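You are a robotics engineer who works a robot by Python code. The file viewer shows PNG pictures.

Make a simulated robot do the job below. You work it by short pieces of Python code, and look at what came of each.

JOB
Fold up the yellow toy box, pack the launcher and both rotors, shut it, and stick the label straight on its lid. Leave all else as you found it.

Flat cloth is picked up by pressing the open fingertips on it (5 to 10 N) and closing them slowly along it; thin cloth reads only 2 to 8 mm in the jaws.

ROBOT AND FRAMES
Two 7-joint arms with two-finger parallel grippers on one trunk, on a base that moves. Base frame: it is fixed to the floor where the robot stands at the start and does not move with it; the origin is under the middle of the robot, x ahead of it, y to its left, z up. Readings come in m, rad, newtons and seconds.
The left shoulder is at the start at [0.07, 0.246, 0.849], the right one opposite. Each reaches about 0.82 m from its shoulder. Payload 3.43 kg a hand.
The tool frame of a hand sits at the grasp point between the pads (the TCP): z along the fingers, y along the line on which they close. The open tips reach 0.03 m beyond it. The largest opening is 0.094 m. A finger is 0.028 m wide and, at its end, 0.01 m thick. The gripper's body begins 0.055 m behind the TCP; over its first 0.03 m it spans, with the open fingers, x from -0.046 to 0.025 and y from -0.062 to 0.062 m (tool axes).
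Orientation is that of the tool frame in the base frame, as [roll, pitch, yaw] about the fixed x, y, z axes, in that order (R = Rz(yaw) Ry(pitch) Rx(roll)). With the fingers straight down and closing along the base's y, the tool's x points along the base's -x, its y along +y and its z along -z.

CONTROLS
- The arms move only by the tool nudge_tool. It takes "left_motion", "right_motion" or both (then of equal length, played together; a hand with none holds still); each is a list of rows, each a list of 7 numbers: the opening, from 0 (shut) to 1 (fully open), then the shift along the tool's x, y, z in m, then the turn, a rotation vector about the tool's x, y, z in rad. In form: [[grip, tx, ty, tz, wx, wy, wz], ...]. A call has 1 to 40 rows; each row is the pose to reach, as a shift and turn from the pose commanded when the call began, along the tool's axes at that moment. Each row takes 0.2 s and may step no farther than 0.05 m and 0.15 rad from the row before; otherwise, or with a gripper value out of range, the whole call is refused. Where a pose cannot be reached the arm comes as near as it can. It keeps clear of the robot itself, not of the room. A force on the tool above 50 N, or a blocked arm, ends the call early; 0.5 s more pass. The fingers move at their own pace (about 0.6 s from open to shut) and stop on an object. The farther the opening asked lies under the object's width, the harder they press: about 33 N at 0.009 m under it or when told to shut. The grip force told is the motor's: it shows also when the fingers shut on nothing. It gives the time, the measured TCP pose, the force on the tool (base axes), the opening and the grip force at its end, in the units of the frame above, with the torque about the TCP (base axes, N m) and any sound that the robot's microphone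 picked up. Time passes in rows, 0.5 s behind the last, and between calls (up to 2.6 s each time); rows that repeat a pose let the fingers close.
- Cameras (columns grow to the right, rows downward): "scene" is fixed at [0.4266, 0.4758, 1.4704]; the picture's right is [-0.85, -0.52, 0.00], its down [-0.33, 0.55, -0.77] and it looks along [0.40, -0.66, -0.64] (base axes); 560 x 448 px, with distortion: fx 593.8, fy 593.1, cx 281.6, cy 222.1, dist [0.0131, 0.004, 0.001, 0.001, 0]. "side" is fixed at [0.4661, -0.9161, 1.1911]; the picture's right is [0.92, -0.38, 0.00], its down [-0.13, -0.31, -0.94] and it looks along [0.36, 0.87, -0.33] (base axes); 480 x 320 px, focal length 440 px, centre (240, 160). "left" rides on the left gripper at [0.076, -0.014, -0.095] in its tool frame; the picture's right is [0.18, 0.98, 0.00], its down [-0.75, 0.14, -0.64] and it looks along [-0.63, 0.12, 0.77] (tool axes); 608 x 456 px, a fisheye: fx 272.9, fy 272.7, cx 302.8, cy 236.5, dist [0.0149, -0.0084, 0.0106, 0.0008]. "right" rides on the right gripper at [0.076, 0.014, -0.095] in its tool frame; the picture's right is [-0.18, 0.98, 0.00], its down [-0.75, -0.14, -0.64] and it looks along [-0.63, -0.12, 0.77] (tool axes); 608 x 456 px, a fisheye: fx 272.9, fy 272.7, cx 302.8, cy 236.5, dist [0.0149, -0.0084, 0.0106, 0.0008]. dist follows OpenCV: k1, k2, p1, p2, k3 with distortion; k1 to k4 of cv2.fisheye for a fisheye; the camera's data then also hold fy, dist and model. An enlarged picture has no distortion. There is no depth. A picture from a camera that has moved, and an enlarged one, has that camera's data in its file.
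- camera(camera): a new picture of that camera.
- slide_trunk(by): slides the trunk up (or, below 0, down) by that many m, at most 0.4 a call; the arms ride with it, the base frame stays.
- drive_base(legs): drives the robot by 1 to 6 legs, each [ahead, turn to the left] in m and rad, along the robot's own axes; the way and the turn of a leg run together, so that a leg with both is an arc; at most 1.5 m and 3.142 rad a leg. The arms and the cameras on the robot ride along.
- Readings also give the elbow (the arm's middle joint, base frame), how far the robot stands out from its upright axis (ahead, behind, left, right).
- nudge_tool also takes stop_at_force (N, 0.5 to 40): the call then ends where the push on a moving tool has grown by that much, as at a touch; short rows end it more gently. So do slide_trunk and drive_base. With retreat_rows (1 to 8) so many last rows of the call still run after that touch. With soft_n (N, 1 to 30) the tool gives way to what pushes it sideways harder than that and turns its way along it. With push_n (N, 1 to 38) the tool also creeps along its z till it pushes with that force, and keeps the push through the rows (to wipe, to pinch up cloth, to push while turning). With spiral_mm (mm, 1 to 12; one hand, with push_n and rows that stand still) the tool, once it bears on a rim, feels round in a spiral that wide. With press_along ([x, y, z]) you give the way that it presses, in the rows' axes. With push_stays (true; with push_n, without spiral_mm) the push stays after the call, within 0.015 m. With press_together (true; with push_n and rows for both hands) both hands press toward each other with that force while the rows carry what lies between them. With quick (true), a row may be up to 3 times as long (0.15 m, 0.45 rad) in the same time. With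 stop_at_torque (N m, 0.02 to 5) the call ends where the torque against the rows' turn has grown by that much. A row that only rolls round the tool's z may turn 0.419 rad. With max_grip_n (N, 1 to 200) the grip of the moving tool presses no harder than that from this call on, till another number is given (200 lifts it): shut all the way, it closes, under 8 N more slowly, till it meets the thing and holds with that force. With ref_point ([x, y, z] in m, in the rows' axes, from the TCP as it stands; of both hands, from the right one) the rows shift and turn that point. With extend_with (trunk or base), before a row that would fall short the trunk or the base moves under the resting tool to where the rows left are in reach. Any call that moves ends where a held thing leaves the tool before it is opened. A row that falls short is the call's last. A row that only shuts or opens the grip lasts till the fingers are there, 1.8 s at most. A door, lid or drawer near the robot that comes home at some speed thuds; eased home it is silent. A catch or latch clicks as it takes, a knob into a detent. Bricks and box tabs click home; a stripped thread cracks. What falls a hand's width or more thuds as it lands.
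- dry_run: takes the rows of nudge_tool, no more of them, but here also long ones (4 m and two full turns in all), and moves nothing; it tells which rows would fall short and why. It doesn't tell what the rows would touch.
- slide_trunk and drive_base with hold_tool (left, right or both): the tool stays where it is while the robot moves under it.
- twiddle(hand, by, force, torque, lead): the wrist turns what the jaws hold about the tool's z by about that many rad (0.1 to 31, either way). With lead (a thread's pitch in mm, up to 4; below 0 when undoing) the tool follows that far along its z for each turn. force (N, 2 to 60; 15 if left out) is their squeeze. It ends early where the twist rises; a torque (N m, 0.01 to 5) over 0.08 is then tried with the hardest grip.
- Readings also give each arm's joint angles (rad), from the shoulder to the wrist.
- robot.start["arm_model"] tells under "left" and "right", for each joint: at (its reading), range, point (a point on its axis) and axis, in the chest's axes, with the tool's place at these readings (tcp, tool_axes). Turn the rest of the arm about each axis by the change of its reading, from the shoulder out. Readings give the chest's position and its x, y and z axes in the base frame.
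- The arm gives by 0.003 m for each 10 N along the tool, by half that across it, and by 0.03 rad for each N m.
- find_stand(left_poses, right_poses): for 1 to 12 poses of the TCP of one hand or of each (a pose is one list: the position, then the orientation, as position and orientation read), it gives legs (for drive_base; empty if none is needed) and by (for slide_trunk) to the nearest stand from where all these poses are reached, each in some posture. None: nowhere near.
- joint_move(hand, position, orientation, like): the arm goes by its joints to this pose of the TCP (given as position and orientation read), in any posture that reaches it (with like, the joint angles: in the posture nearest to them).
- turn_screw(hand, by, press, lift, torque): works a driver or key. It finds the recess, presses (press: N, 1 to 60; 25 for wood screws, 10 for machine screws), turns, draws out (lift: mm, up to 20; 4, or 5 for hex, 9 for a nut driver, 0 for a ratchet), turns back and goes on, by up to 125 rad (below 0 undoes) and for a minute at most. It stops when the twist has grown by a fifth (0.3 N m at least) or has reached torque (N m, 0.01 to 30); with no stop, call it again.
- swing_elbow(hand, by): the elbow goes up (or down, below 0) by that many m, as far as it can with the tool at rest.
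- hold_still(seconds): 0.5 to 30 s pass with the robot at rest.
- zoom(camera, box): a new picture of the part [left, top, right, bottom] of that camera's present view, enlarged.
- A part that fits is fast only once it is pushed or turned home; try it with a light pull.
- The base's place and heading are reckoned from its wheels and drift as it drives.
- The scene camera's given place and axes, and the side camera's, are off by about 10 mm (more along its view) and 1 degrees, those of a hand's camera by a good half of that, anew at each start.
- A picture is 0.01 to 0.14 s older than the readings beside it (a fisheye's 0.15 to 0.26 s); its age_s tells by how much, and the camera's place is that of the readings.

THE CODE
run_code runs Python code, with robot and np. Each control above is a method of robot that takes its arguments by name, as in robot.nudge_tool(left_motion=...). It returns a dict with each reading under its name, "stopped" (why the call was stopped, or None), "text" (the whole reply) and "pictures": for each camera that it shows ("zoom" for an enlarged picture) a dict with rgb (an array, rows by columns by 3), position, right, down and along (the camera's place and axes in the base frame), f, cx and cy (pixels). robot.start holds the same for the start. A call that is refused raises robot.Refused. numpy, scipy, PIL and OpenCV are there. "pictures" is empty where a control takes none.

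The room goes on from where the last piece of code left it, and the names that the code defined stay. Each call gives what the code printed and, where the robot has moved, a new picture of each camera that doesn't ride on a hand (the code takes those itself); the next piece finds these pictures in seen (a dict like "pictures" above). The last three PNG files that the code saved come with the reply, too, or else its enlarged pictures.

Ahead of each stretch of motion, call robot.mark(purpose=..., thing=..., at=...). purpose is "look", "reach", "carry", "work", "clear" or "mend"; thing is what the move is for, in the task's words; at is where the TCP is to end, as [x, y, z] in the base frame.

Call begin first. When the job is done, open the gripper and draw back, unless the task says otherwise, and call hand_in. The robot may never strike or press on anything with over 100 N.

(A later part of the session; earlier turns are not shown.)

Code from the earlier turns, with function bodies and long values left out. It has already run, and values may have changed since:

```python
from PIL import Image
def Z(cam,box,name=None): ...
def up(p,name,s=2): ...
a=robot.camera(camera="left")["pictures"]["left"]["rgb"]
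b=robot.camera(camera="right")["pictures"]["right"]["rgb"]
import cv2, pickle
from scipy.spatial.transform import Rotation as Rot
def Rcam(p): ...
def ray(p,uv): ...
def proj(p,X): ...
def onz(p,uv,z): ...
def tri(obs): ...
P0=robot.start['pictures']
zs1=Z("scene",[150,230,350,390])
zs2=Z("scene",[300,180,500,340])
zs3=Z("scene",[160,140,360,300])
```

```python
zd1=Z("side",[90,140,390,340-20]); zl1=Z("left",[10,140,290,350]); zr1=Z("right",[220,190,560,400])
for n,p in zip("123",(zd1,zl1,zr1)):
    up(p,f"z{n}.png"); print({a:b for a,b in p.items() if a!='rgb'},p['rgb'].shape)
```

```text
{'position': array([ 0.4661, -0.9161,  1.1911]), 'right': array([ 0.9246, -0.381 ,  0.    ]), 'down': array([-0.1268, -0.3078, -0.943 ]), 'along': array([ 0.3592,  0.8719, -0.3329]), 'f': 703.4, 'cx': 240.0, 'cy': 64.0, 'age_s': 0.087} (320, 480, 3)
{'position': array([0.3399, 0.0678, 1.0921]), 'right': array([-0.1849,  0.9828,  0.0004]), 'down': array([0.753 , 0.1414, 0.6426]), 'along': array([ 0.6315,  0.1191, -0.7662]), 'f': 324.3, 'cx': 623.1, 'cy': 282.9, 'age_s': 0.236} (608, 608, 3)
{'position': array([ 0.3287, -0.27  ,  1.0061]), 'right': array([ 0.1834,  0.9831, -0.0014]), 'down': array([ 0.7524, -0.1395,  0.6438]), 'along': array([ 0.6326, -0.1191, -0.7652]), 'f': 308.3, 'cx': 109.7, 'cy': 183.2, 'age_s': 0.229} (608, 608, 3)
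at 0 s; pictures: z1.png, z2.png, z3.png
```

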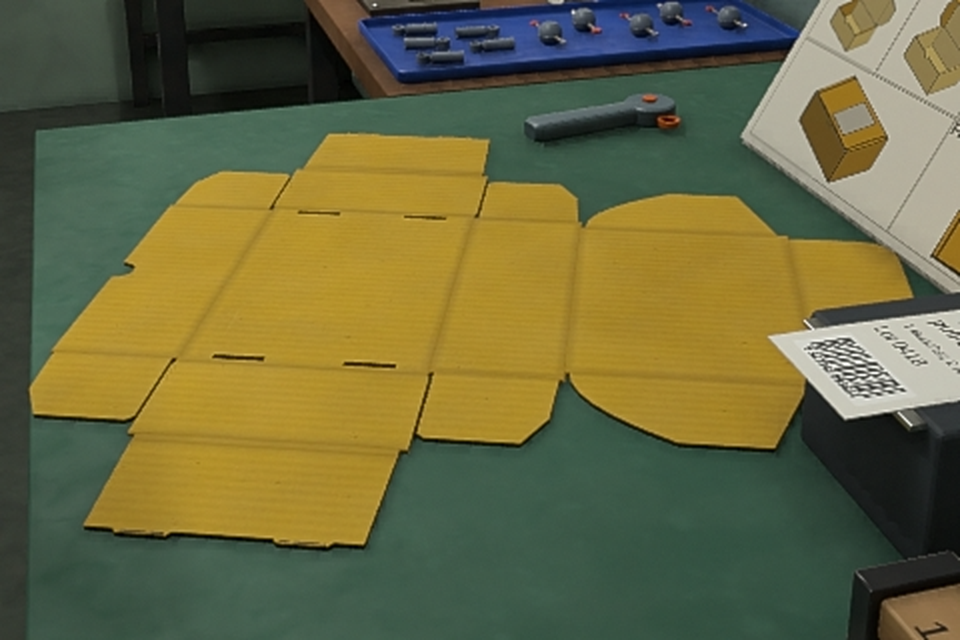

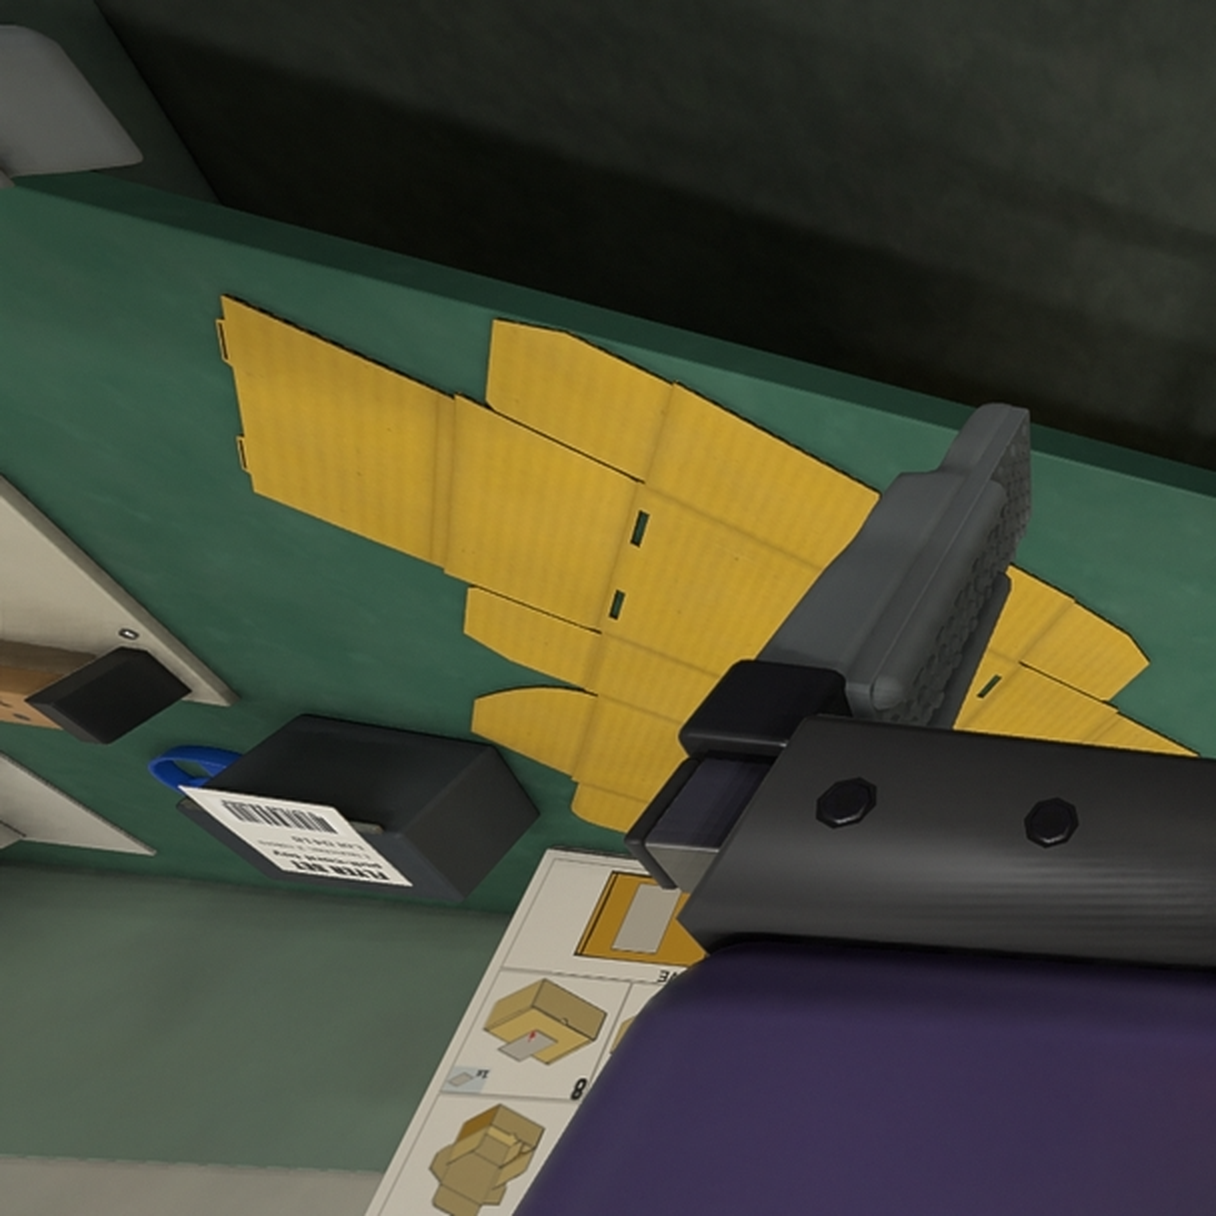

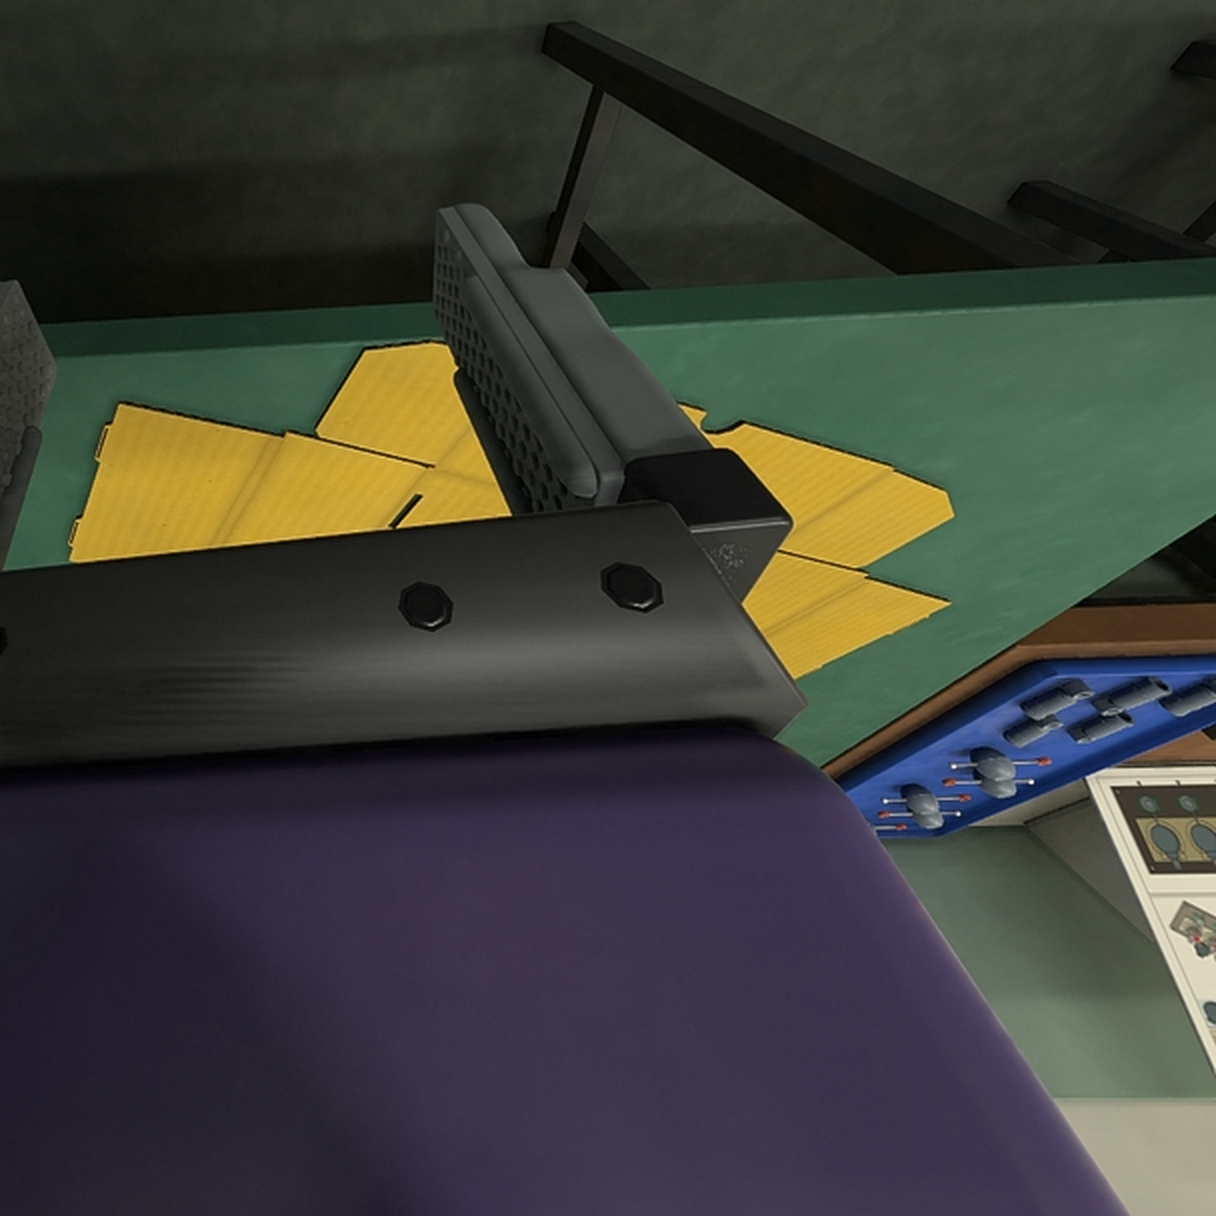

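```python
from scipy.optimize import least_squares
zs4=Z("scene",[260,80,370,170]); zd2=Z("side",[300,180,480,320]); zs5=Z("scene",[55,235,165,323]); zs6=Z("scene",[440,30,560,126])
S1,S2,S3,S4,S5,D1,D2,L1,R1=[(zs1,'scene'),(zs2,'scene'),(zs3,'scene'),(zs4,'scene'),(zs5,'scene'),(zd1,'side'),(zd2,'side'),(zl1,'left'),(zr1,'right')]
OB={
'LI_f':[(S1,240,821),(D1,327,134),(R1,951,602)],
'LI_b':[(S1,37,466),(D1,489,139)],
'RI_f':[(S2,999,373),(D1,84,526),(L1,223,296),(R1,119,404)],
'RI_b':[(S2,712,144),(D1,366,544),(L1,254,492)],
'RO_f':[(S2,822,477),(D1,129,433),(L1,455,396),(R1,286,432)],
'RO_b':[(S2,512,207),(D1,409,450),(L1,445,572)],
'LO_f':[(S1,541,710),(R1,868,575),(L1,1118,710)],
'FRe':[(S2,928,607),(D1,33,413),(L1,494,321),(R1,364,349)],
'FLe':[(S1,694,852),(D1,219,172),(L1,1149,662),(R1,954,517)],
'FLe2':[(S1,810,849),(D1,194,184),(L1,1130,634),(R1,947,490)],
'FWr':[(S2,795,739),(D1,52,351),(L1,676,383)],
'FWl':[(S1,966,791),(D1,173,205),(R1,893,467)],
'WR1':[(S3,920,168),(D1,777,447),(L1,473,733)],
'WR2':[(S3,997,236),(D1,678,443),(L1,477,699)],
'WL1':[(S3,58,457),(D1,737,196)],
'WL2':[(S3,118,544),(D1,666,194)],
'sRf':[(S2,531,499),(D1,238,357),(L1,640,528),(R1,406,511)],
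'sRb':[(S2,374,351),(D1,369,365),(L1,617,604)],
'sLf':[(S1,752,492),(D1,319,212),(L1,988,686)],
'sLb':[(S1,614,316),(D1,425,217)],
'_labTL':[(S4,319,391),(D2,581,165),(L1,412,886)],
'_labTR':[(S4,540,254),(D2,718,272),(L1,284,872)],
'_labBR':[(S4,993,432),(D2,385,325),(L1,179,787)],
'_labBL':[(S4,782,585),(D2,274,207),(L1,333,807)],
'_hex':[(S5,286,352),(D1,649,98)],
}
CN=['scene','side','left','right']
def adj(p,c):
    q=dict(p); R=Rot.from_rotvec(c[3:]).as_matrix()
    q['position']=np.array(p['position'])+c[:3]
    for k in('right','down','along'): q[k]=R@np.array(p[k])
    return q
names=list(OB)
X0=np.array([tri([(o[0][0],(o[1]/2,o[2]/2)) for o in OB[n]])[0] for n in names])
def res(v):
    C=v[:24].reshape(4,6); z=v[24]; X=v[25:].reshape(-1,3); r=[]
    for i,n in enumerate(names):
        for (p,c),U,V in OB[n]:
            r+=list((proj(adj(p,C[CN.index(c)]),X[i])[0]-np.array([U,V])/2)/0.8)
        if n[0]!='_': r.append((X[i,2]-z)/0.0005)
    for j,(sp,sr) in enumerate([(0.008,0.012),(0.008,0.012),(0.004,0.007),(0.004,0.007)]):
        r+=list(C[j,:3]/sp)+list(C[j,3:]/sr)
    return np.array(r)
sol=least_squares(res,np.r_[np.zeros(24),X0[:20,2].mean(),X0.ravel()])
CC=dict(zip(CN,sol.x[:24].reshape(4,6))); ZB=sol.x[24]; XX=dict(zip(names,sol.x[25:].reshape(-1,3)))
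print(CC,ZB,np.sqrt(np.mean(sol.fun**2)))
for i,n in enumerate(names): print(n,X0[i],XX[n])
```

```text
{'scene': array([-0.0007, -0.0021, -0.0007, -0.0123,  0.0084, -0.0192]), 'side': array([ 0.0004, -0.0038,  0.0032, -0.0049,  0.0056, -0.0055]), 'left': array([-0.0019, -0.0008, -0.0005, -0.0016,  0.0023,  0.0039]), 'right': array([ 0.0019,  0.0023, -0.0001, -0.0006,  0.0046,  0.0026])} 0.8047439149983511 0.4177777074514093
LI_f [0.7717 0.1271 0.8035] [0.7638 0.1131 0.8048]
LI_b [0.8853 0.0723 0.806 ] [0.8784 0.0498 0.8047]
RI_f [ 0.515  -0.3444  0.8008] [ 0.5086 -0.3468  0.8047]
RI_b [ 0.6299 -0.4     0.8022] [ 0.6225 -0.4107  0.8048]
RO_f [ 0.5474 -0.2719  0.8006] [ 0.5406 -0.275   0.8046]
RO_b [ 0.6738 -0.335   0.8022] [ 0.6667 -0.3454  0.8045]
LO_f [0.7367 0.0545 0.7967] [0.7201 0.0481 0.8047]
FRe [ 0.5039 -0.2344  0.801 ] [ 0.4977 -0.2378  0.8049]
FLe [0.6716 0.0723 0.8037] [0.6658 0.0649 0.805 ]
FLe2 [0.6486 0.0575 0.8026] [0.6424 0.05   0.8047]
FWr [ 0.5203 -0.163   0.8031] [ 0.5143 -0.1707  0.8047]
FWl [0.6268 0.0277 0.8009] [0.6186 0.0154 0.8043]
WR1 [ 0.8454 -0.4041  0.8025] [ 0.8366 -0.4159  0.8048]
WR2 [ 0.8022 -0.3809  0.8021] [ 0.7942 -0.3924  0.8046]
WL1 [ 1.0074 -0.1044  0.8036] [ 0.9957 -0.1293  0.8048]
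WL2 [ 0.9628 -0.0804  0.8041] [ 0.953  -0.1052  0.8049]
sRf [ 0.6171 -0.2159  0.802 ] [ 0.61   -0.2205  0.805 ]
sRb [ 0.682  -0.2471  0.8034] [ 0.6757 -0.2573  0.8047]
sLf [ 0.7164 -0.0308  0.805 ] [ 0.7108 -0.0402  0.8048]
sLb [ 0.7846 -0.0543  0.8041] [ 0.7764 -0.0764  0.8048]
_labTL [ 0.9406 -0.4319  0.8747] [ 0.9316 -0.4438  0.8767]
_labTR [ 0.9303 -0.5056  0.8744] [ 0.9203 -0.5175  0.8771]
_labBR [ 0.8171 -0.4894  0.8732] [ 0.8085 -0.5013  0.8761]
_labBL [ 0.8268 -0.415   0.8737] [ 0.8191 -0.4267  0.876 ]
_hex [1.0307 0.0723 0.8226] [1.0227 0.048  0.8214]
at 0 s; pictures: 022_zoom.png, 023_zoom.png, 024_zoom.png
```

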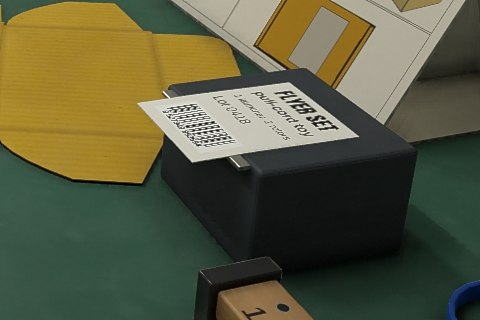

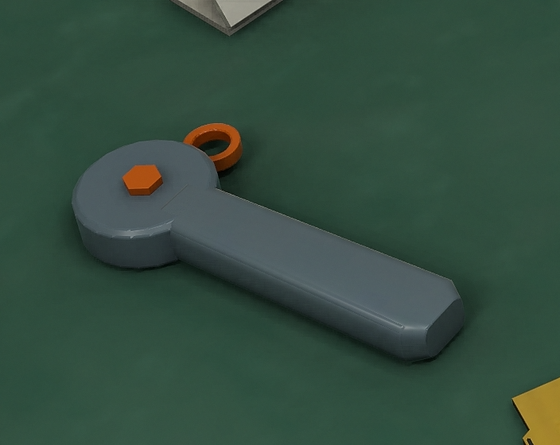

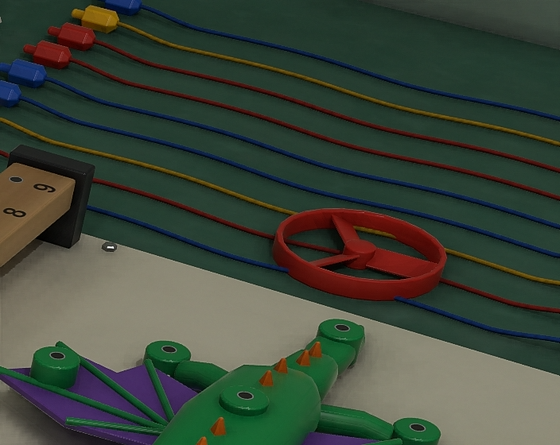

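```python
def A(p,cam): return adj(p,CC[cam])
ctr=(XX['sRf']+XX['sRb']+XX['sLf']+XX['sLb'])/4
vv=(XX['LI_f']-XX['RI_f'])+(XX['LI_b']-XX['RI_b']); psi=np.arctan2(-vv[0],vv[1])
print(ctr,np.degrees(psi))
def Rz(a): return Rot.from_euler('z',a).as_matrix()
def toB(X): return (np.array(X)-ctr)@Rz(psi)
for n in names: print(n,(toB(XX[n])*1000).round(1))
for nm,p,uv in [('ear corners',zs1,[(253,208),(310,153),(432,102),(325,315),(345,318),(541,245),(447,86),(810,592),(600,690),(595,708),(298,356),(285,362),(532,702),(510,708),(48,510),(85,572),(162,712),(200,780),(582,286),(595,281),(647,346),(634,352),(717,458),(730,452),(788,526),(775,532)]),
   ('lid',zs3,[(206,349),(220,343),(160,250),(185,220),(570,103),(630,110),(705,180),(722,179),(733,188),(940,384),(962,382),(392,587),(375,600),(1095,505),(1072,350),(250,587),(320,595),(185,572)]),
   ('r',zs2,[(316,282),(622,570),(515,877),(443,880),(475,861),(340,325),(352,321),(409,377),(398,382)])]:
    print(nm); 
    for q,x in zip(uv,toB(onz(A(p,'scene'),np.array(uv)/2,ZB))*1000): print(q,x.round(1))
def topview(p,cx,cy,w,h,z,ang=0,ppm=1500,grid=0.05):
    # image up = +u, image left = +v
    H=int(h*ppm);W=int(w*ppm); jj,ii=np.meshgrid(np.arange(W),np.arange(H))
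    u=(H/2-ii)/ppm; v=(W/2-jj)/ppm
    X=np.c_[u.ravel(),v.ravel(),np.zeros(u.size)]@Rz(ang).T+[cx,cy,z]
    uv=proj(p,X).astype(np.float32).reshape(H,W,2)
    im=cv2.remap(p['rgb'],uv[...,0]-0.5,uv[...,1]-0.5,cv2.INTER_CUBIC)
    return im
im=topview(A(P0['scene'],'scene'),0.85,-0.45,1.5,0.9,ZB-0.003,0,800)
for x in np.arange(0.4,1.31,0.1):
    y=int(360-(x-0.85)*800); cv2.line(im,(0,y),(1200,y),(255,255,255),1); cv2.putText(im,f"{x:.1f}",(2,y-2),0,0.45,(255,255,0),1)
for yv in np.arange(-1.2,0.31,0.1):
    x=int(600-(yv+0.45)*800); cv2.line(im,(x,0),(x,720),(255,255,255),1); cv2.putText(im,f"{yv:.1f}",(x+2,12),0,0.45,(255,255,0),1)
Image.fromarray(im).save("z1.png")
```

```text
[ 0.6932 -0.1486  0.8048] -29.045880556342986
LI_f [-65.3 263.   -0.1]
LI_b [ 65.5 263.3  -0.1]
RI_f [ -65.2 -262.9   -0.1]
RI_b [  65.4 -263.5   -0. ]
RO_f [ -72.1 -184.6   -0.3]
RO_b [  72.4 -184.9   -0.3]
LO_f [-72.  185.   -0.2]
FRe [-127.6 -172.9    0.1]
FLe [-127.7  173.3    0.1]
FLe2 [-140.8  149.    -0.1]
FWr [-145.7 -106.2   -0.1]
FWl [-144.9  107.1   -0.5]
WR1 [ 255.1 -164.    -0.1]
WR2 [ 206.6 -164.1   -0.2]
WL1 [255.1 163.7  -0.1]
WL2 [206.  164.1   0.1]
sRf [ -37.8 -103.2    0.2]
sRb [  37.5 -103.5   -0.1]
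sLf [-37.3 103.3  -0. ]
sLb [ 37.6 103.5  -0.1]
_labTL [ 351.8 -142.3   71.9]
_labTR [ 377.6 -212.3   72.2]
_labBR [ 272.  -252.3   71.3]
_labBL [ 245.1 -182.    71.1]
_hex [192.6 331.8  16.5]
ear corners
(253, 208) [127.7 172.8  -0.1]
(310, 153) [140.8 148.6  -0.1]
(432, 102) [143.1 107.4  -0.1]
(325, 315) [ 78.2 173.2  -0.1]
(345, 318) [ 74.3 168.9  -0.1]
(541, 245) [ 72.7 107.8  -0.1]
(447, 86) [147.3 100.2  -0.1]
(810, 592) [-73.9 107.8  -0.1]
(600, 690) [-74.2 169.5  -0.1]
(595, 708) [-78.5 173.3  -0.1]
(298, 356) [ 67.6 186.4  -0.1]
(285, 362) [ 67.3 190.4  -0.1]
(532, 702) [-69.  185.9  -0.1]
(510, 708) [-67.9 191.5  -0.1]
(48, 510) [ 49.6 266.5  -0.1]
(85, 572) [ 25.2 266.1  -0.1]
(162, 712) [-25.9 266.5  -0.1]
(200, 780) [-49.4 266.5  -0.1]
(582, 286) [ 52.4 105.6  -0.1]
(595, 281) [ 52.3 101.4  -0.1]
(647, 346) [ 22.9 101.2  -0.1]
(634, 352) [ 22.7 105.4  -0.1]
(717, 458) [-22.4 105.3  -0.1]
(730, 452) [-22.3 101.2  -0.1]
(788, 526) [-52.2 101.2  -0.1]
(775, 532) [-52.2 105.2  -0.1]
lid
(206, 349) [283.3  99.9  -0.1]
(220, 343) [284.   94.5  -0.1]
(160, 250) [342.1  90.5  -0.1]
(185, 220) [354.2  75.8  -0.1]
(570, 103) [352.8 -76.4  -0.1]
(630, 110) [338.  -93.1  -0.1]
(705, 180) [286.1 -93.8  -0.1]
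(722, 179) [283.7 -99.4  -0.1]
(733, 188) [277.  -99.9  -0.1]
(940, 384) [ 147.7 -100.3   -0.1]
(962, 382) [ 145.  -107.2   -0.1]
(392, 587) [147.3 100.1  -0.1]
(375, 600) [144.6 107.2  -0.1]
(1095, 505) [  72.7 -108.    -0.1]
(1072, 350) [ 141.2 -148.7   -0.1]
(250, 587) [168.6 137.3  -0.1]
(320, 595) [154.9 120.5  -0.1]
(185, 572) [184.7 151.5  -0.1]
r
(316, 282) [  73.1 -107.5   -0.1]
(622, 570) [ -72.9 -107.9   -0.1]
(515, 877) [-145.2  -11.    -0.1]
(443, 880) [-136.7    5.7   -0.1]
(475, 861) [-135.9   -5.4   -0.1]
(340, 325) [  52.7 -101.8   -0.1]
(352, 321) [  52.4 -106.1   -0.1]
(409, 377) [  22.9 -105.6   -0.1]
(398, 382) [  22.7 -101.3   -0.1]
at 0 s; pictures: z1.png
```

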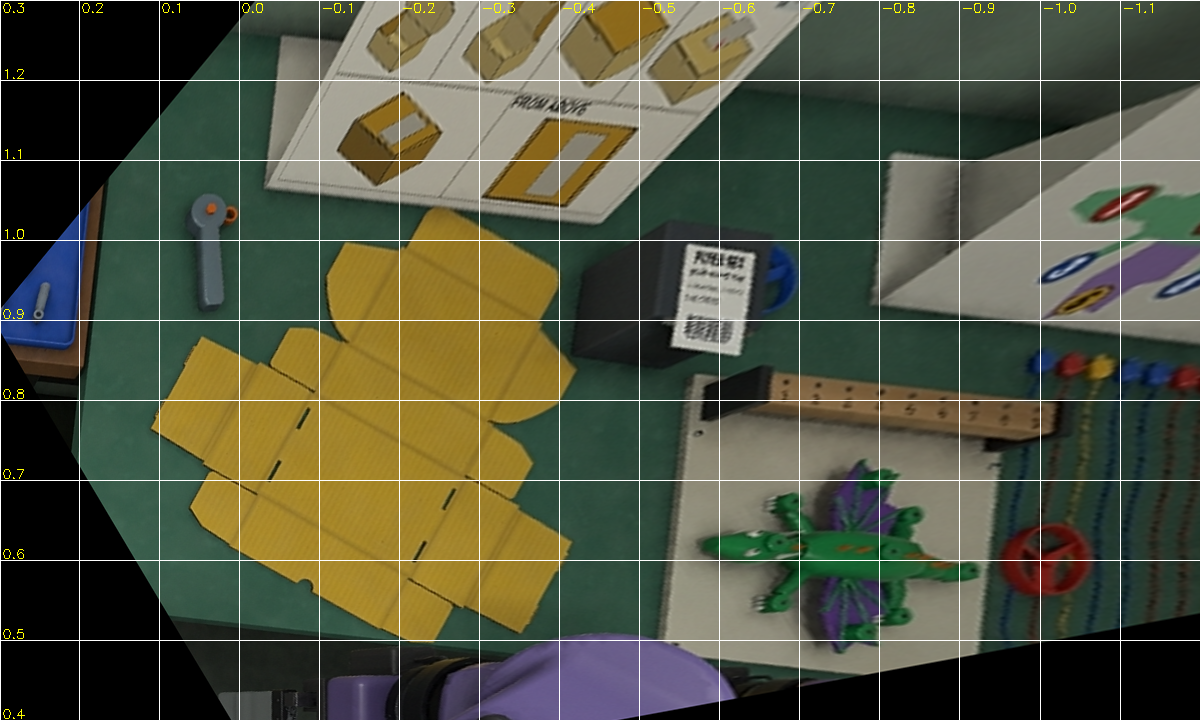

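```python
up(Z("side",[0,20,180,260]),"z1.png")
up(Z("scene",[420,330,560,448]),"z2.png")
p=Z("scene",[160,335,230,391]); up(p,"z3.png")
```

```text
at 0 s; pictures: z1.png, z2.png, z3.png
```

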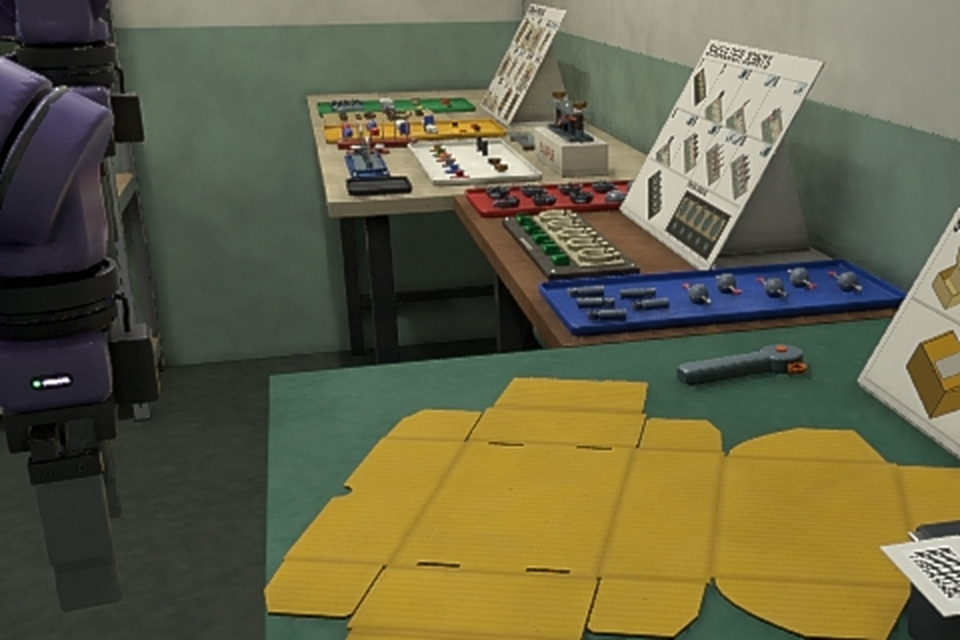

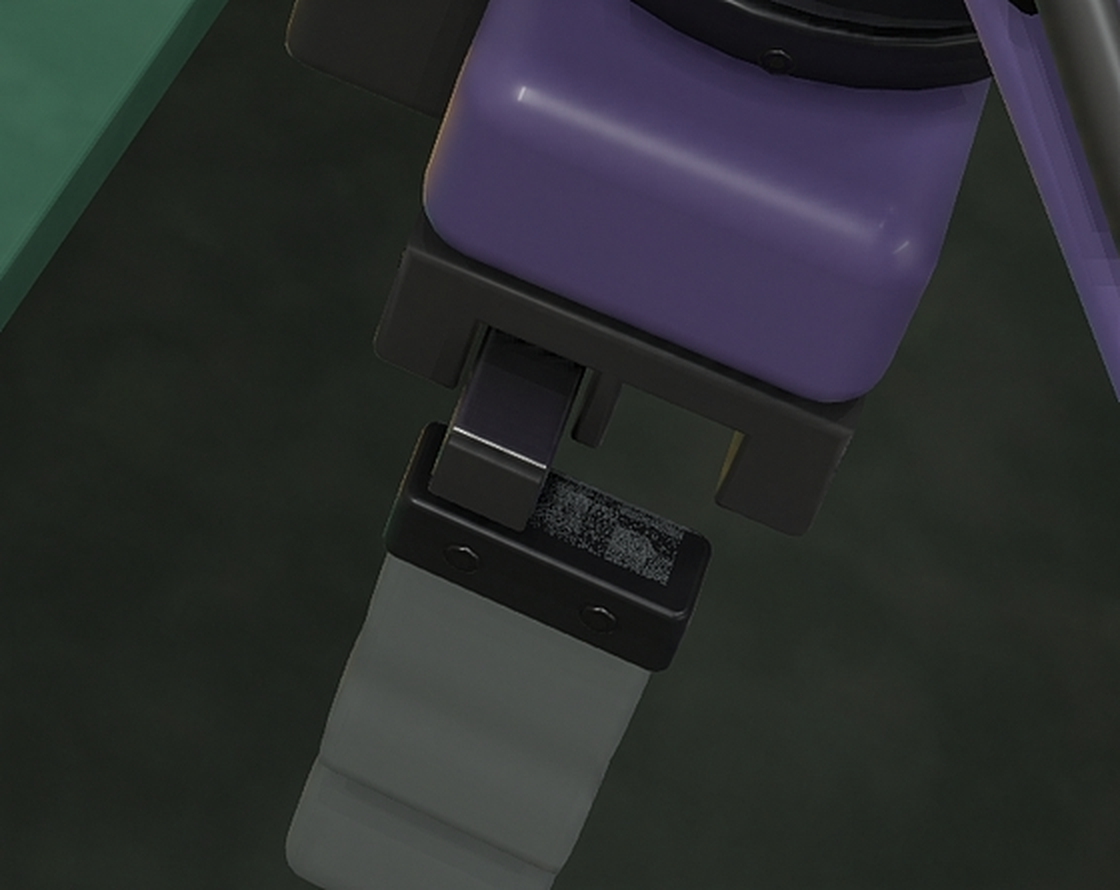

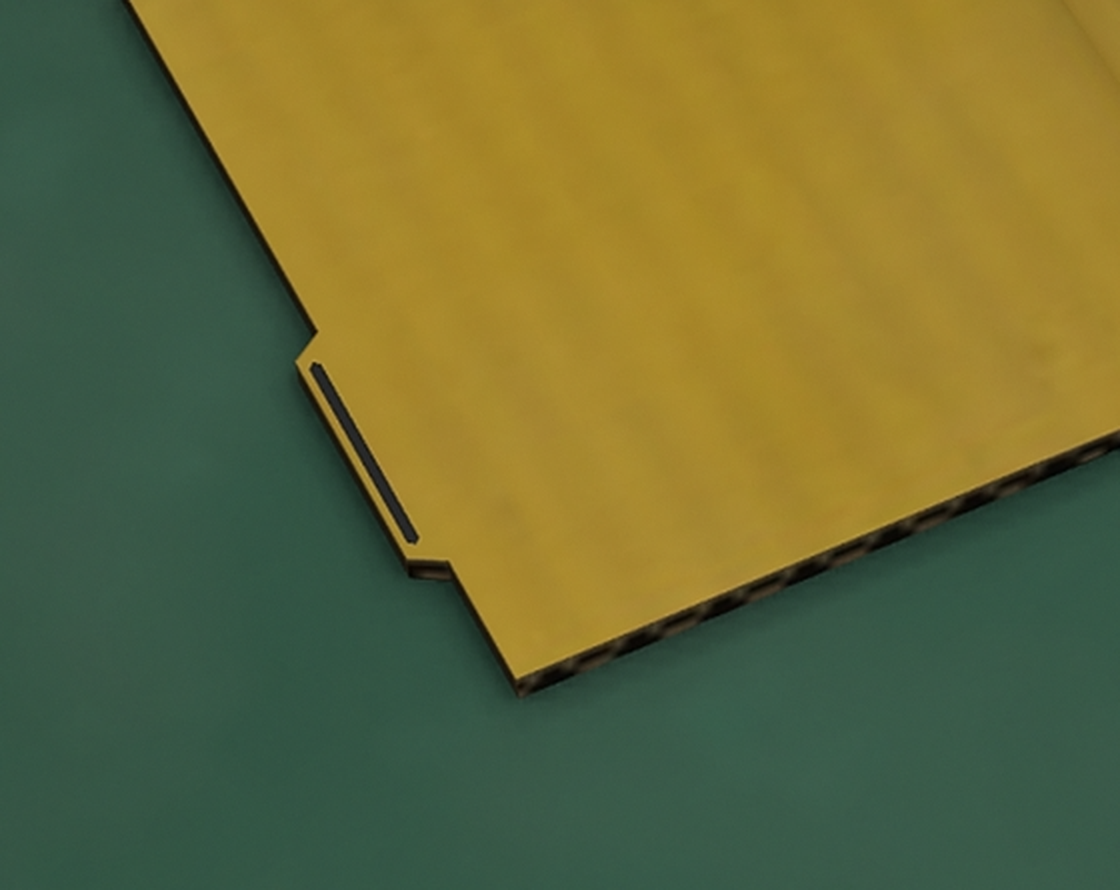

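```python
zf1=Z("left",[140,160,260,300]);up(zf1,"z1.png")
zf2=Z("left",[200,0,420,120]);up(zf2,"z2.png",1)
zf3=Z("left",[350,185,470,330]);up(zf3,"z3.png")
print(onz(A(P0['left'],'left'),[(255,14),(320,24),(362,3)],0.1))
print(onz(A(P0['left'],'left'),[(255,14),(320,24),(362,3)],0.2))
print(onz(A(P0['right'],'right'),[(358,15),(435,12)],0.1))
print('table edge',onz(A(zr1,'right'),np.array([(60,358),(430,336),(620,327),(1210,295)])/2,0.802))
print('table edge',onz(A(zl1,'left'),np.array([(20,192),(500,310),(950,430),(1210,495)])/2,0.802))
```

```text
[[ 0.2504 -0.1096  0.1   ]
 [ 0.2511  0.1067  0.1   ]
 [ 0.1421  0.2246  0.1   ]]
[[ 0.2592 -0.0918  0.2   ]
 [ 0.2599  0.1027  0.2   ]
 [ 0.1619  0.2087  0.2   ]]
[[ 0.2537 -0.0883  0.1   ]
 [ 0.2481  0.1649  0.1   ]]
table edge [[ 0.4811 -0.3651  0.802 ]
 [ 0.4972 -0.2105  0.802 ]
 [ 0.5064 -0.1344  0.802 ]
 [ 0.5312  0.0883  0.802 ]]
table edge [[ 0.4787 -0.3972  0.802 ]
 [ 0.494  -0.2361  0.802 ]
 [ 0.5171 -0.0482  0.802 ]
 [ 0.5307  0.0841  0.802 ]]
at 0 s; pictures: z1.png, z2.png, z3.png
```

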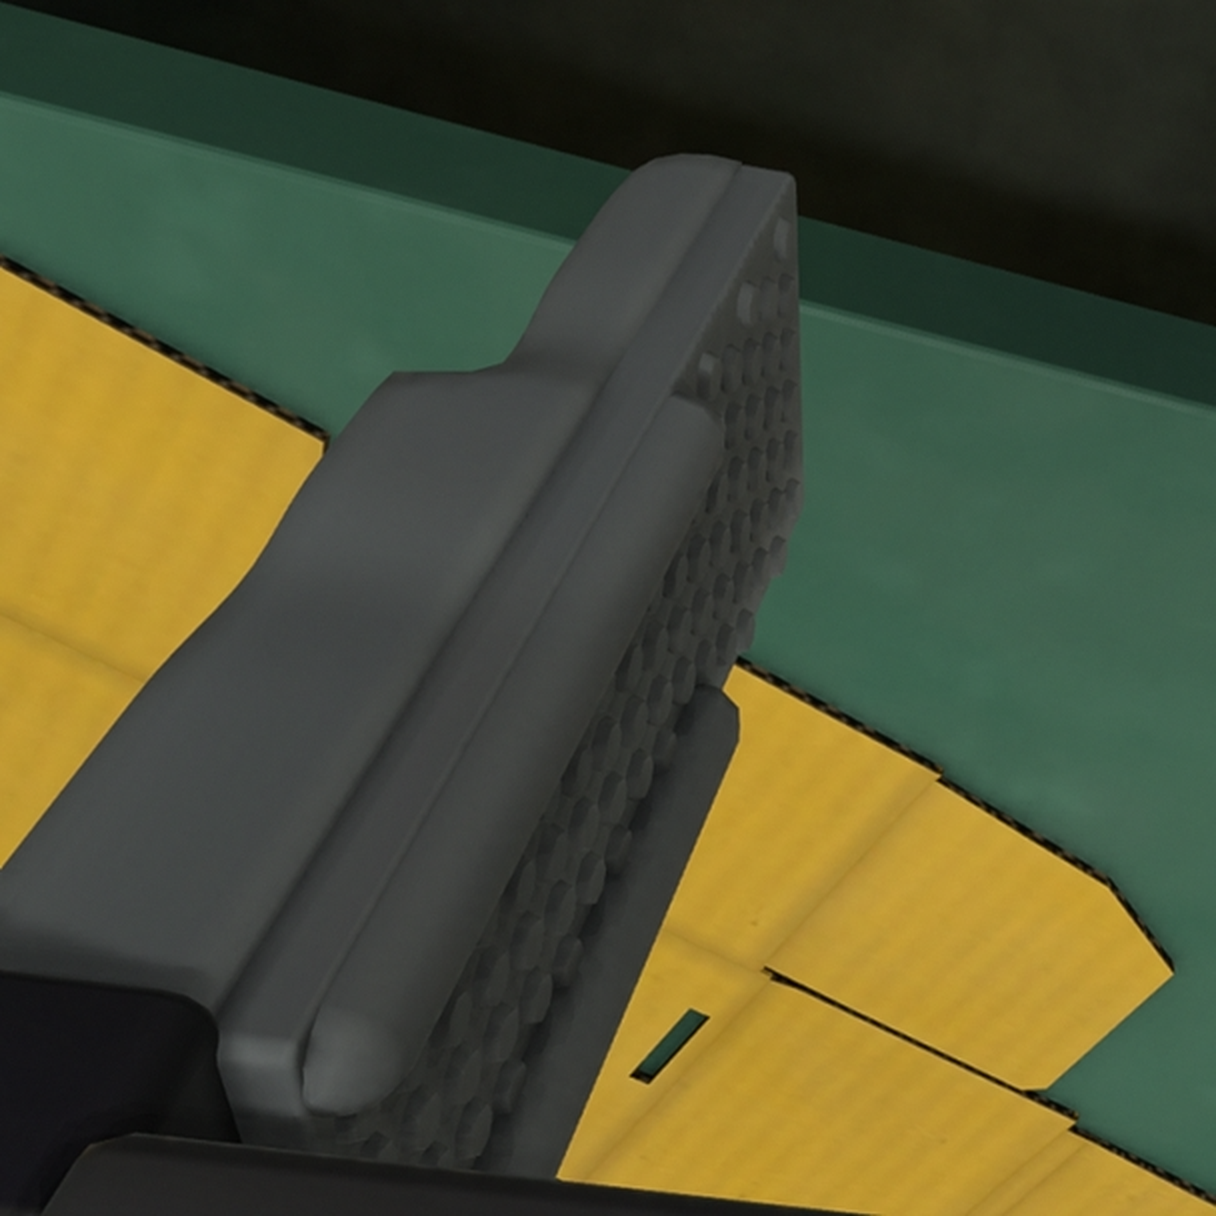

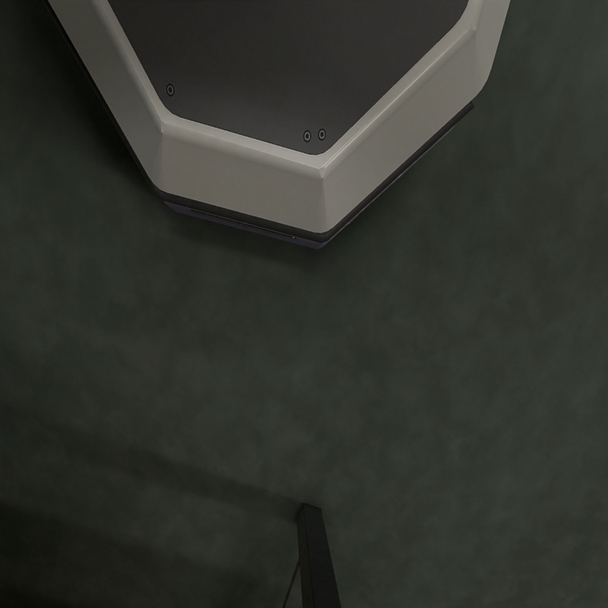

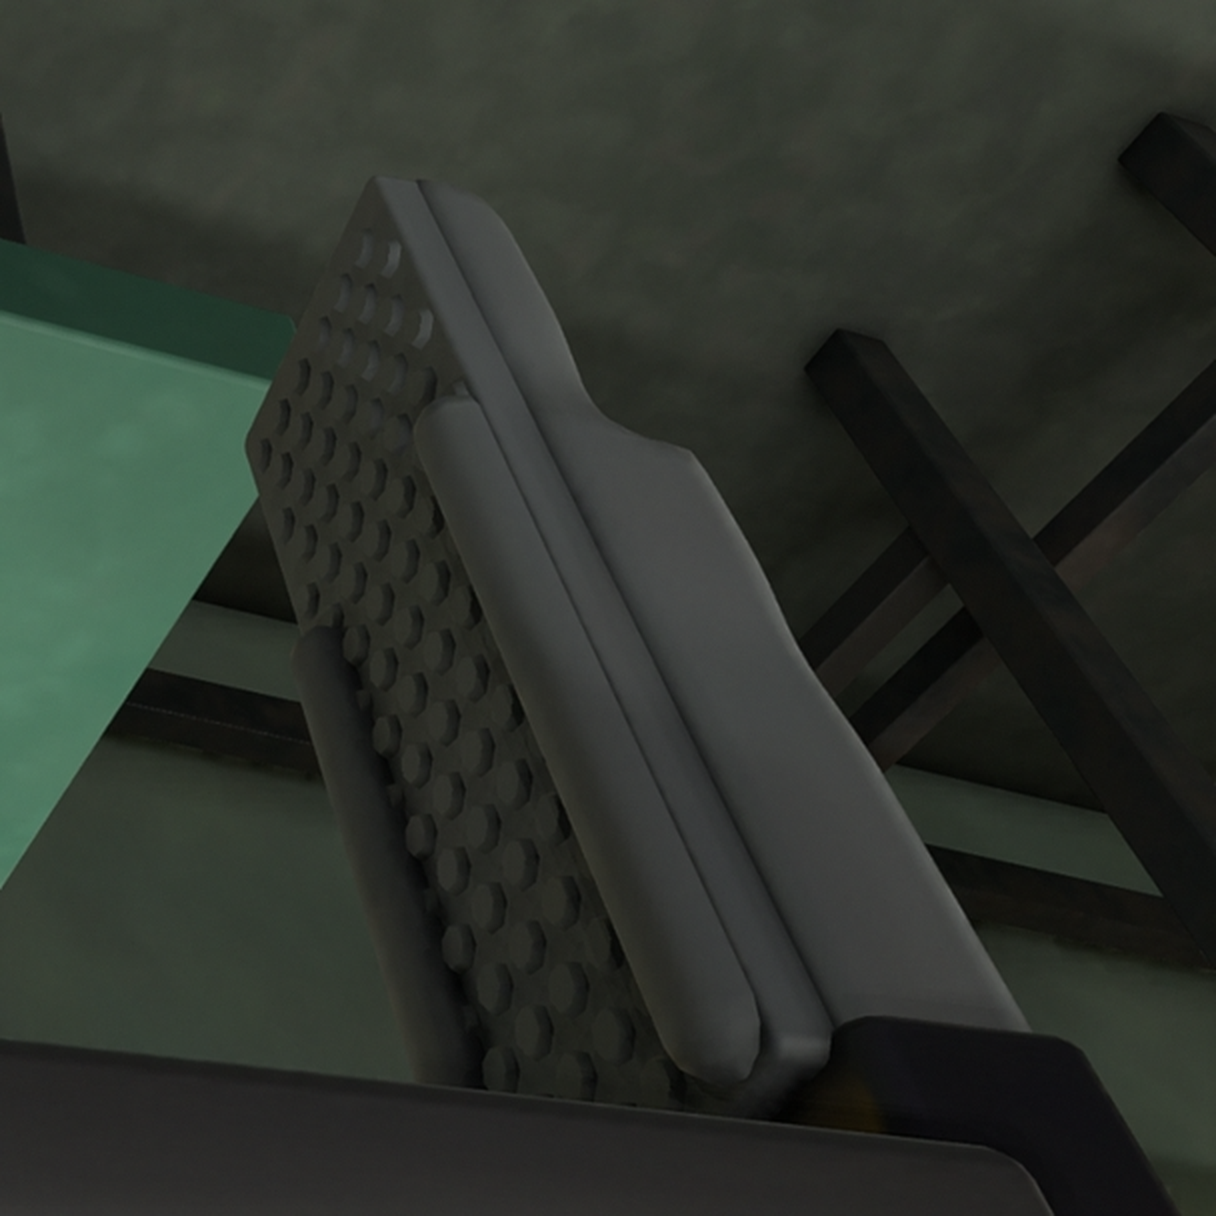

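```python
AM=robot.start['arm_model']
def fk(h,q,full=False):
    m=AM[h]; R=np.eye(3); t=np.zeros(3); pts=[];axs=[]
    for i in range(7):
        a=np.array(m['axis'][i]);a=a/np.linalg.norm(a); p=np.array(m['point'][i])
        pts.append(R@p+t); axs.append(R@a)
        Ri=Rot.from_rotvec(a*(q[i]-m['at'][i])).as_matrix()
        t=R@(p-Ri@p)+t; R=R@Ri
    P=R@np.array(m['tcp'])+t; Rt=R@np.array(m['tool_axes']).T
    return (P,Rt,np.array(pts),np.array(axs)) if full else (P,Rt)
QL=np.array(AM['left']['range'])
def ik(h,P,R,q0,it=60,center=0.0):
    q=np.array(q0,float)
    for k in range(it):
        p,r,pts,axs=fk(h,q,True)
        e=np.r_[P-p,0.3*Rot.from_matrix(R@r.T).as_rotvec()]
        J=np.r_[np.cross(axs,p-pts).T,0.3*axs.T]
        Ji=J.T@np.linalg.inv(J@J.T+1e-4*np.eye(6))
        dq=Ji@e
        if center and k<it-8:
            x=(q-QL.mean(1))/(0.5*(QL[:,1]-QL[:,0])); dq+=(np.eye(7)-Ji@J)@(-center*x**5)
        s=np.abs(dq).max()
        if s>0.4: dq*=0.4/s
        q=np.clip(q+dq,QL[:,0],QL[:,1])
        if np.linalg.norm(e)<2e-4 and not center: break
    return q,np.linalg.norm(e)
print(fk('left',robot.start['left_joint angles']))
print('feet',onz(A(P0['left'],'left'),[(317,117),(447,228),(478,202)],0.0), onz(A(zr1,'right'),np.array([(560,35)])/2,0.0))
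print('corner',onz(A(zd1,'side'),np.array([(36,131),(400,97),(770,62)])/2,0.802))
# label on the card (homography)
src=np.float32([(481,582),(800,395),(922,663),(618,862)]); dst=np.float32([(-112,72),(112,72),(112,-72),(-112,-72)])
Hh=cv2.getPerspectiveTransform(src,dst)
print(cv2.perspectiveTransform(np.float32([[(634,530),(740,467),(838,681),(736,747)]]),Hh))
for a,b in [('_labTL','_labTR'),('_labTR','_labBR'),('_labBL','_labTL')]: print(np.linalg.norm(XX[a]-XX[b]),np.degrees(np.arctan2(*(XX[b]-XX[a])[[1,0]])))
print(robot.find_stand.__doc__, robot.nudge_tool.__doc__)
```

```text
(array([0.4157, 0.0809, 0.1468]), array([[-1.    ,  0.0003, -0.0005],
       [ 0.0003,  1.    ,  0.0009],
       [ 0.0005,  0.0009, -1.    ]]))
feet [[0.6102 0.1762 0.    ]
 [1.02   1.0148 0.    ]
 [0.8155 1.1202 0.    ]] [[0.6225 0.1831 0.    ]]
corner [[0.548  0.2212 0.802 ]
 [0.8518 0.1859 0.802 ]
 [1.2074 0.1457 0.802 ]]
[[[-17.7227  56.867 ]
  [ 57.9978  56.9085]
  [ 57.372  -56.5984]
  [-18.2373 -56.5893]]]
0.07462656260646112 -98.74566871478292
0.11294869558778275 171.71691990476015
0.11382024322525228 -8.615181644567224
None None
at 0 s; pictures: none, as the robot has not moved
```

```python
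def Rtool(zdir,xhint):
    z=np.array(zdir,float);z/=np.linalg.norm(z); x=np.array(xhint,float); x-=z*(x@z); x/=np.linalg.norm(x)
    return np.c_[x,np.cross(z,x),z]
D=np.radians
def down(yaw=0,lu=0,lv=0):
    # yaw: turn from default (camera toward -u); lu,lv: the hand leans toward +u,+v (deg), box frame
    R=Rz(D(yaw))@np.diag([-1.,1,-1])
    return Rot.from_rotvec([-D(lv),0,0]).as_matrix()@Rot.from_rotvec([0,D(lu),0]).as_matrix()@R
def test(h,stand,zc,pB,RB,q0):
    Pw=ctr+Rz(psi)@(np.array(pB)/1000); Rw=Rz(psi)@RB
    Rc=Rz(stand[2]); Pc=Rc.T@(Pw-[stand[0],stand[1],zc])
    q,e=ik(h,Pc,Rc.T@Rw,q0,center=0.05); p,r,pts,axs=fk(h,q,True)
    return q,e,pts[3]+[0,0,zc]
qL0=np.array(AM['left']['at']);qR0=np.array(AM['right']['at'])
for stand,zc in [((0.2,-0.03,D(-15)),1.1),((0.2,-0.03,D(-15)),1.2)]:
  print(stand,zc)
  for h,q0,lst in [('left',qL0,[((10,60,30),down(y,0,30)) for y in(-90,-45,0,45,90)]+[((0,215,30),down(0,0,5)),((0,100,160),down(0,0,30)),((0,90,40),down(0,0,0))]),
                 ('right',qR0,[((-100,-50,30),down(y,-5,0)) for y in(-90,0,90)]+[((0,-215,30),down(0,0,-5)),((0,-100,160),down(0,0,-30)),((230,-120,30),down(0,0,-5)),((10,-60,30),down(0,0,-30))])]:
    for pB,RB in lst:
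        q,e,el=test(h,stand,zc,pB,RB,q0); print(h,pB,RB[:,0].round(1),q.round(2),round(e,4),el.round(2))
```

```text
(0.2, -0.03, np.float64(-0.2617993877991494)) 1.1
left (10, 60, 30) [-0.   0.9 -0.5] [ 1.43  0.63  1.48  1.48  1.57  1.31 -3.  ] 0.4815 [0.32 0.39 1.06]
left (10, 60, 30) [-0.7  0.6 -0.4] [ 1.43  0.63  1.48  1.48  1.57  1.31 -3.  ] 0.2464 [0.32 0.39 1.06]
left (10, 60, 30) [-1.  0.  0.] [ 1.48  0.62  1.41  1.48  1.64  1.27 -3.  ] 0.012 [0.32 0.39 1.07]
left (10, 60, 30) [-0.7 -0.6  0.4] [ 1.56  0.61  1.3   1.48  1.76  1.21 -2.27] 0.0 [0.32 0.39 1.09]
left (10, 60, 30) [-0.  -0.9  0.5] [ 1.6   0.6   1.25  1.48  1.8   1.18 -1.49] 0.0 [0.33 0.39 1.1 ]
left (0, 215, 30) [-1.  0.  0.] [ 1.85  0.69  0.95  1.49  1.55  1.33 -3.  ] 0.0335 [0.3  0.41 1.15]
left (0, 100, 160) [-1.  0.  0.] [ 1.67  0.75  1.52  1.55  1.63  1.57 -3.  ] 0.0302 [0.3  0.42 1.12]
left (0, 90, 40) [-1.  0.  0.] [ 1.86  0.43  1.01  1.56  1.48  1.36 -2.78] 0.0 [0.34 0.34 1.16]
right (-100, -50, 30) [-0.  1. -0.] [ 2.56 -0.4   0.53  1.95 -0.03 -0.52  2.75] 0.0 [ 0.24 -0.12  1.3 ]
right (-100, -50, 30) [-1.   0.  -0.1] [ 2.17  0.09  0.82  1.95 -0.97 -0.95  2.01] 0.0 [ 0.32 -0.25  1.25]
right (-100, -50, 30) [-0. -1. -0.] [ 1.94  0.27  1.02  1.95 -1.13 -1.25  0.6 ] 0.0 [ 0.34 -0.3   1.19]
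right (0, -215, 30) [-1.  0.  0.] [ 2.13  0.77  0.69  2.   -1.03 -1.08  1.5 ] 0.0 [ 0.27 -0.43  1.2 ]
right (0, -100, 160) [-1.  0.  0.] [ 2.22  0.76  0.92  1.97 -0.72 -0.9   1.34] 0.0 [ 0.26 -0.43  1.22]
right (230, -120, 30) [-1.  0.  0.] [ 1.49 -0.06  0.82  0.12 -0.25 -1.65  0.88] 0.0133 [ 0.35 -0.21  1.06]
right (10, -60, 30) [-1.  0.  0.] [ 1.93  0.55  0.85  1.8  -0.95 -0.59  1.29] 0.0 [ 0.32 -0.38  1.17]
(0.2, -0.03, np.float64(-0.2617993877991494)) 1.2
left (10, 60, 30) [-0.   0.9 -0.5] [ 1.26  0.55  1.45  1.32  1.57  1.17 -3.  ] 0.5058 [0.32 0.37 1.12]
left (10, 60, 30) [-0.7  0.6 -0.4] [ 1.26  0.54  1.45  1.32  1.57  1.17 -3.  ] 0.2707 [0.32 0.37 1.12]
left (10, 60, 30) [-1.  0.  0.] [ 1.27  0.54  1.43  1.31  1.6   1.16 -3.  ] 0.0361 [0.32 0.37 1.12]
left (10, 60, 30) [-0.7 -0.6  0.4] [ 1.36  0.52  1.29  1.31  1.74  1.08 -2.35] 0.0 [0.33 0.37 1.14]
left (10, 60, 30) [-0.  -0.9  0.5] [ 1.39  0.52  1.24  1.31  1.79  1.05 -1.57] 0.0 [0.33 0.36 1.14]
left (0, 215, 30) [-1.  0.  0.] [ 1.63  0.61  0.95  1.36  1.55  1.14 -3.  ] 0.0229 [0.32 0.39 1.2 ]
left (0, 100, 160) [-1.  0.  0.] [ 1.51  0.74  1.46  1.53  1.62  1.38 -3.  ] 0.0327 [0.3  0.42 1.18]
left (0, 90, 40) [-1.  0.  0.] [ 1.67  0.35  0.94  1.44  1.45  1.17 -2.71] 0.0 [0.35 0.32 1.21]
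right (-100, -50, 30) [-0.  1. -0.] [ 2.22 -0.4   0.43  1.82 -0.44 -0.35  3.  ] 0.0237 [ 0.29 -0.12  1.34]
right (-100, -50, 30) [-1.   0.  -0.1] [ 1.89  0.02  0.74  1.82 -1.26 -0.87  2.13] 0.0 [ 0.35 -0.23  1.27]
right (-100, -50, 30) [-0. -1. -0.] [ 1.72  0.18  0.92  1.82 -1.38 -1.12  0.63] 0.0 [ 0.36 -0.28  1.22]
right (0, -215, 30) [-1.  0.  0.] [ 1.89  0.66  0.65  1.86 -1.25 -0.85  1.5 ] 0.0 [ 0.3  -0.41  1.25]
right (0, -100, 160) [-1.  0.  0.] [ 2.03  0.71  0.83  1.94 -0.95 -0.66  1.29] 0.0 [ 0.29 -0.42  1.29]
right (230, -120, 30) [-1.  0.  0.] [ 1.33 -0.05  0.85  0.13 -0.36 -1.44  0.79] 0.0402 [ 0.35 -0.21  1.11]
right (10, -60, 30) [-1.  0.  0.] [ 1.68  0.48  0.84  1.65 -1.11 -0.45  1.23] 0.0 [ 0.34 -0.36  1.21]
at 0 s; pictures: none, as the robot has not moved
```

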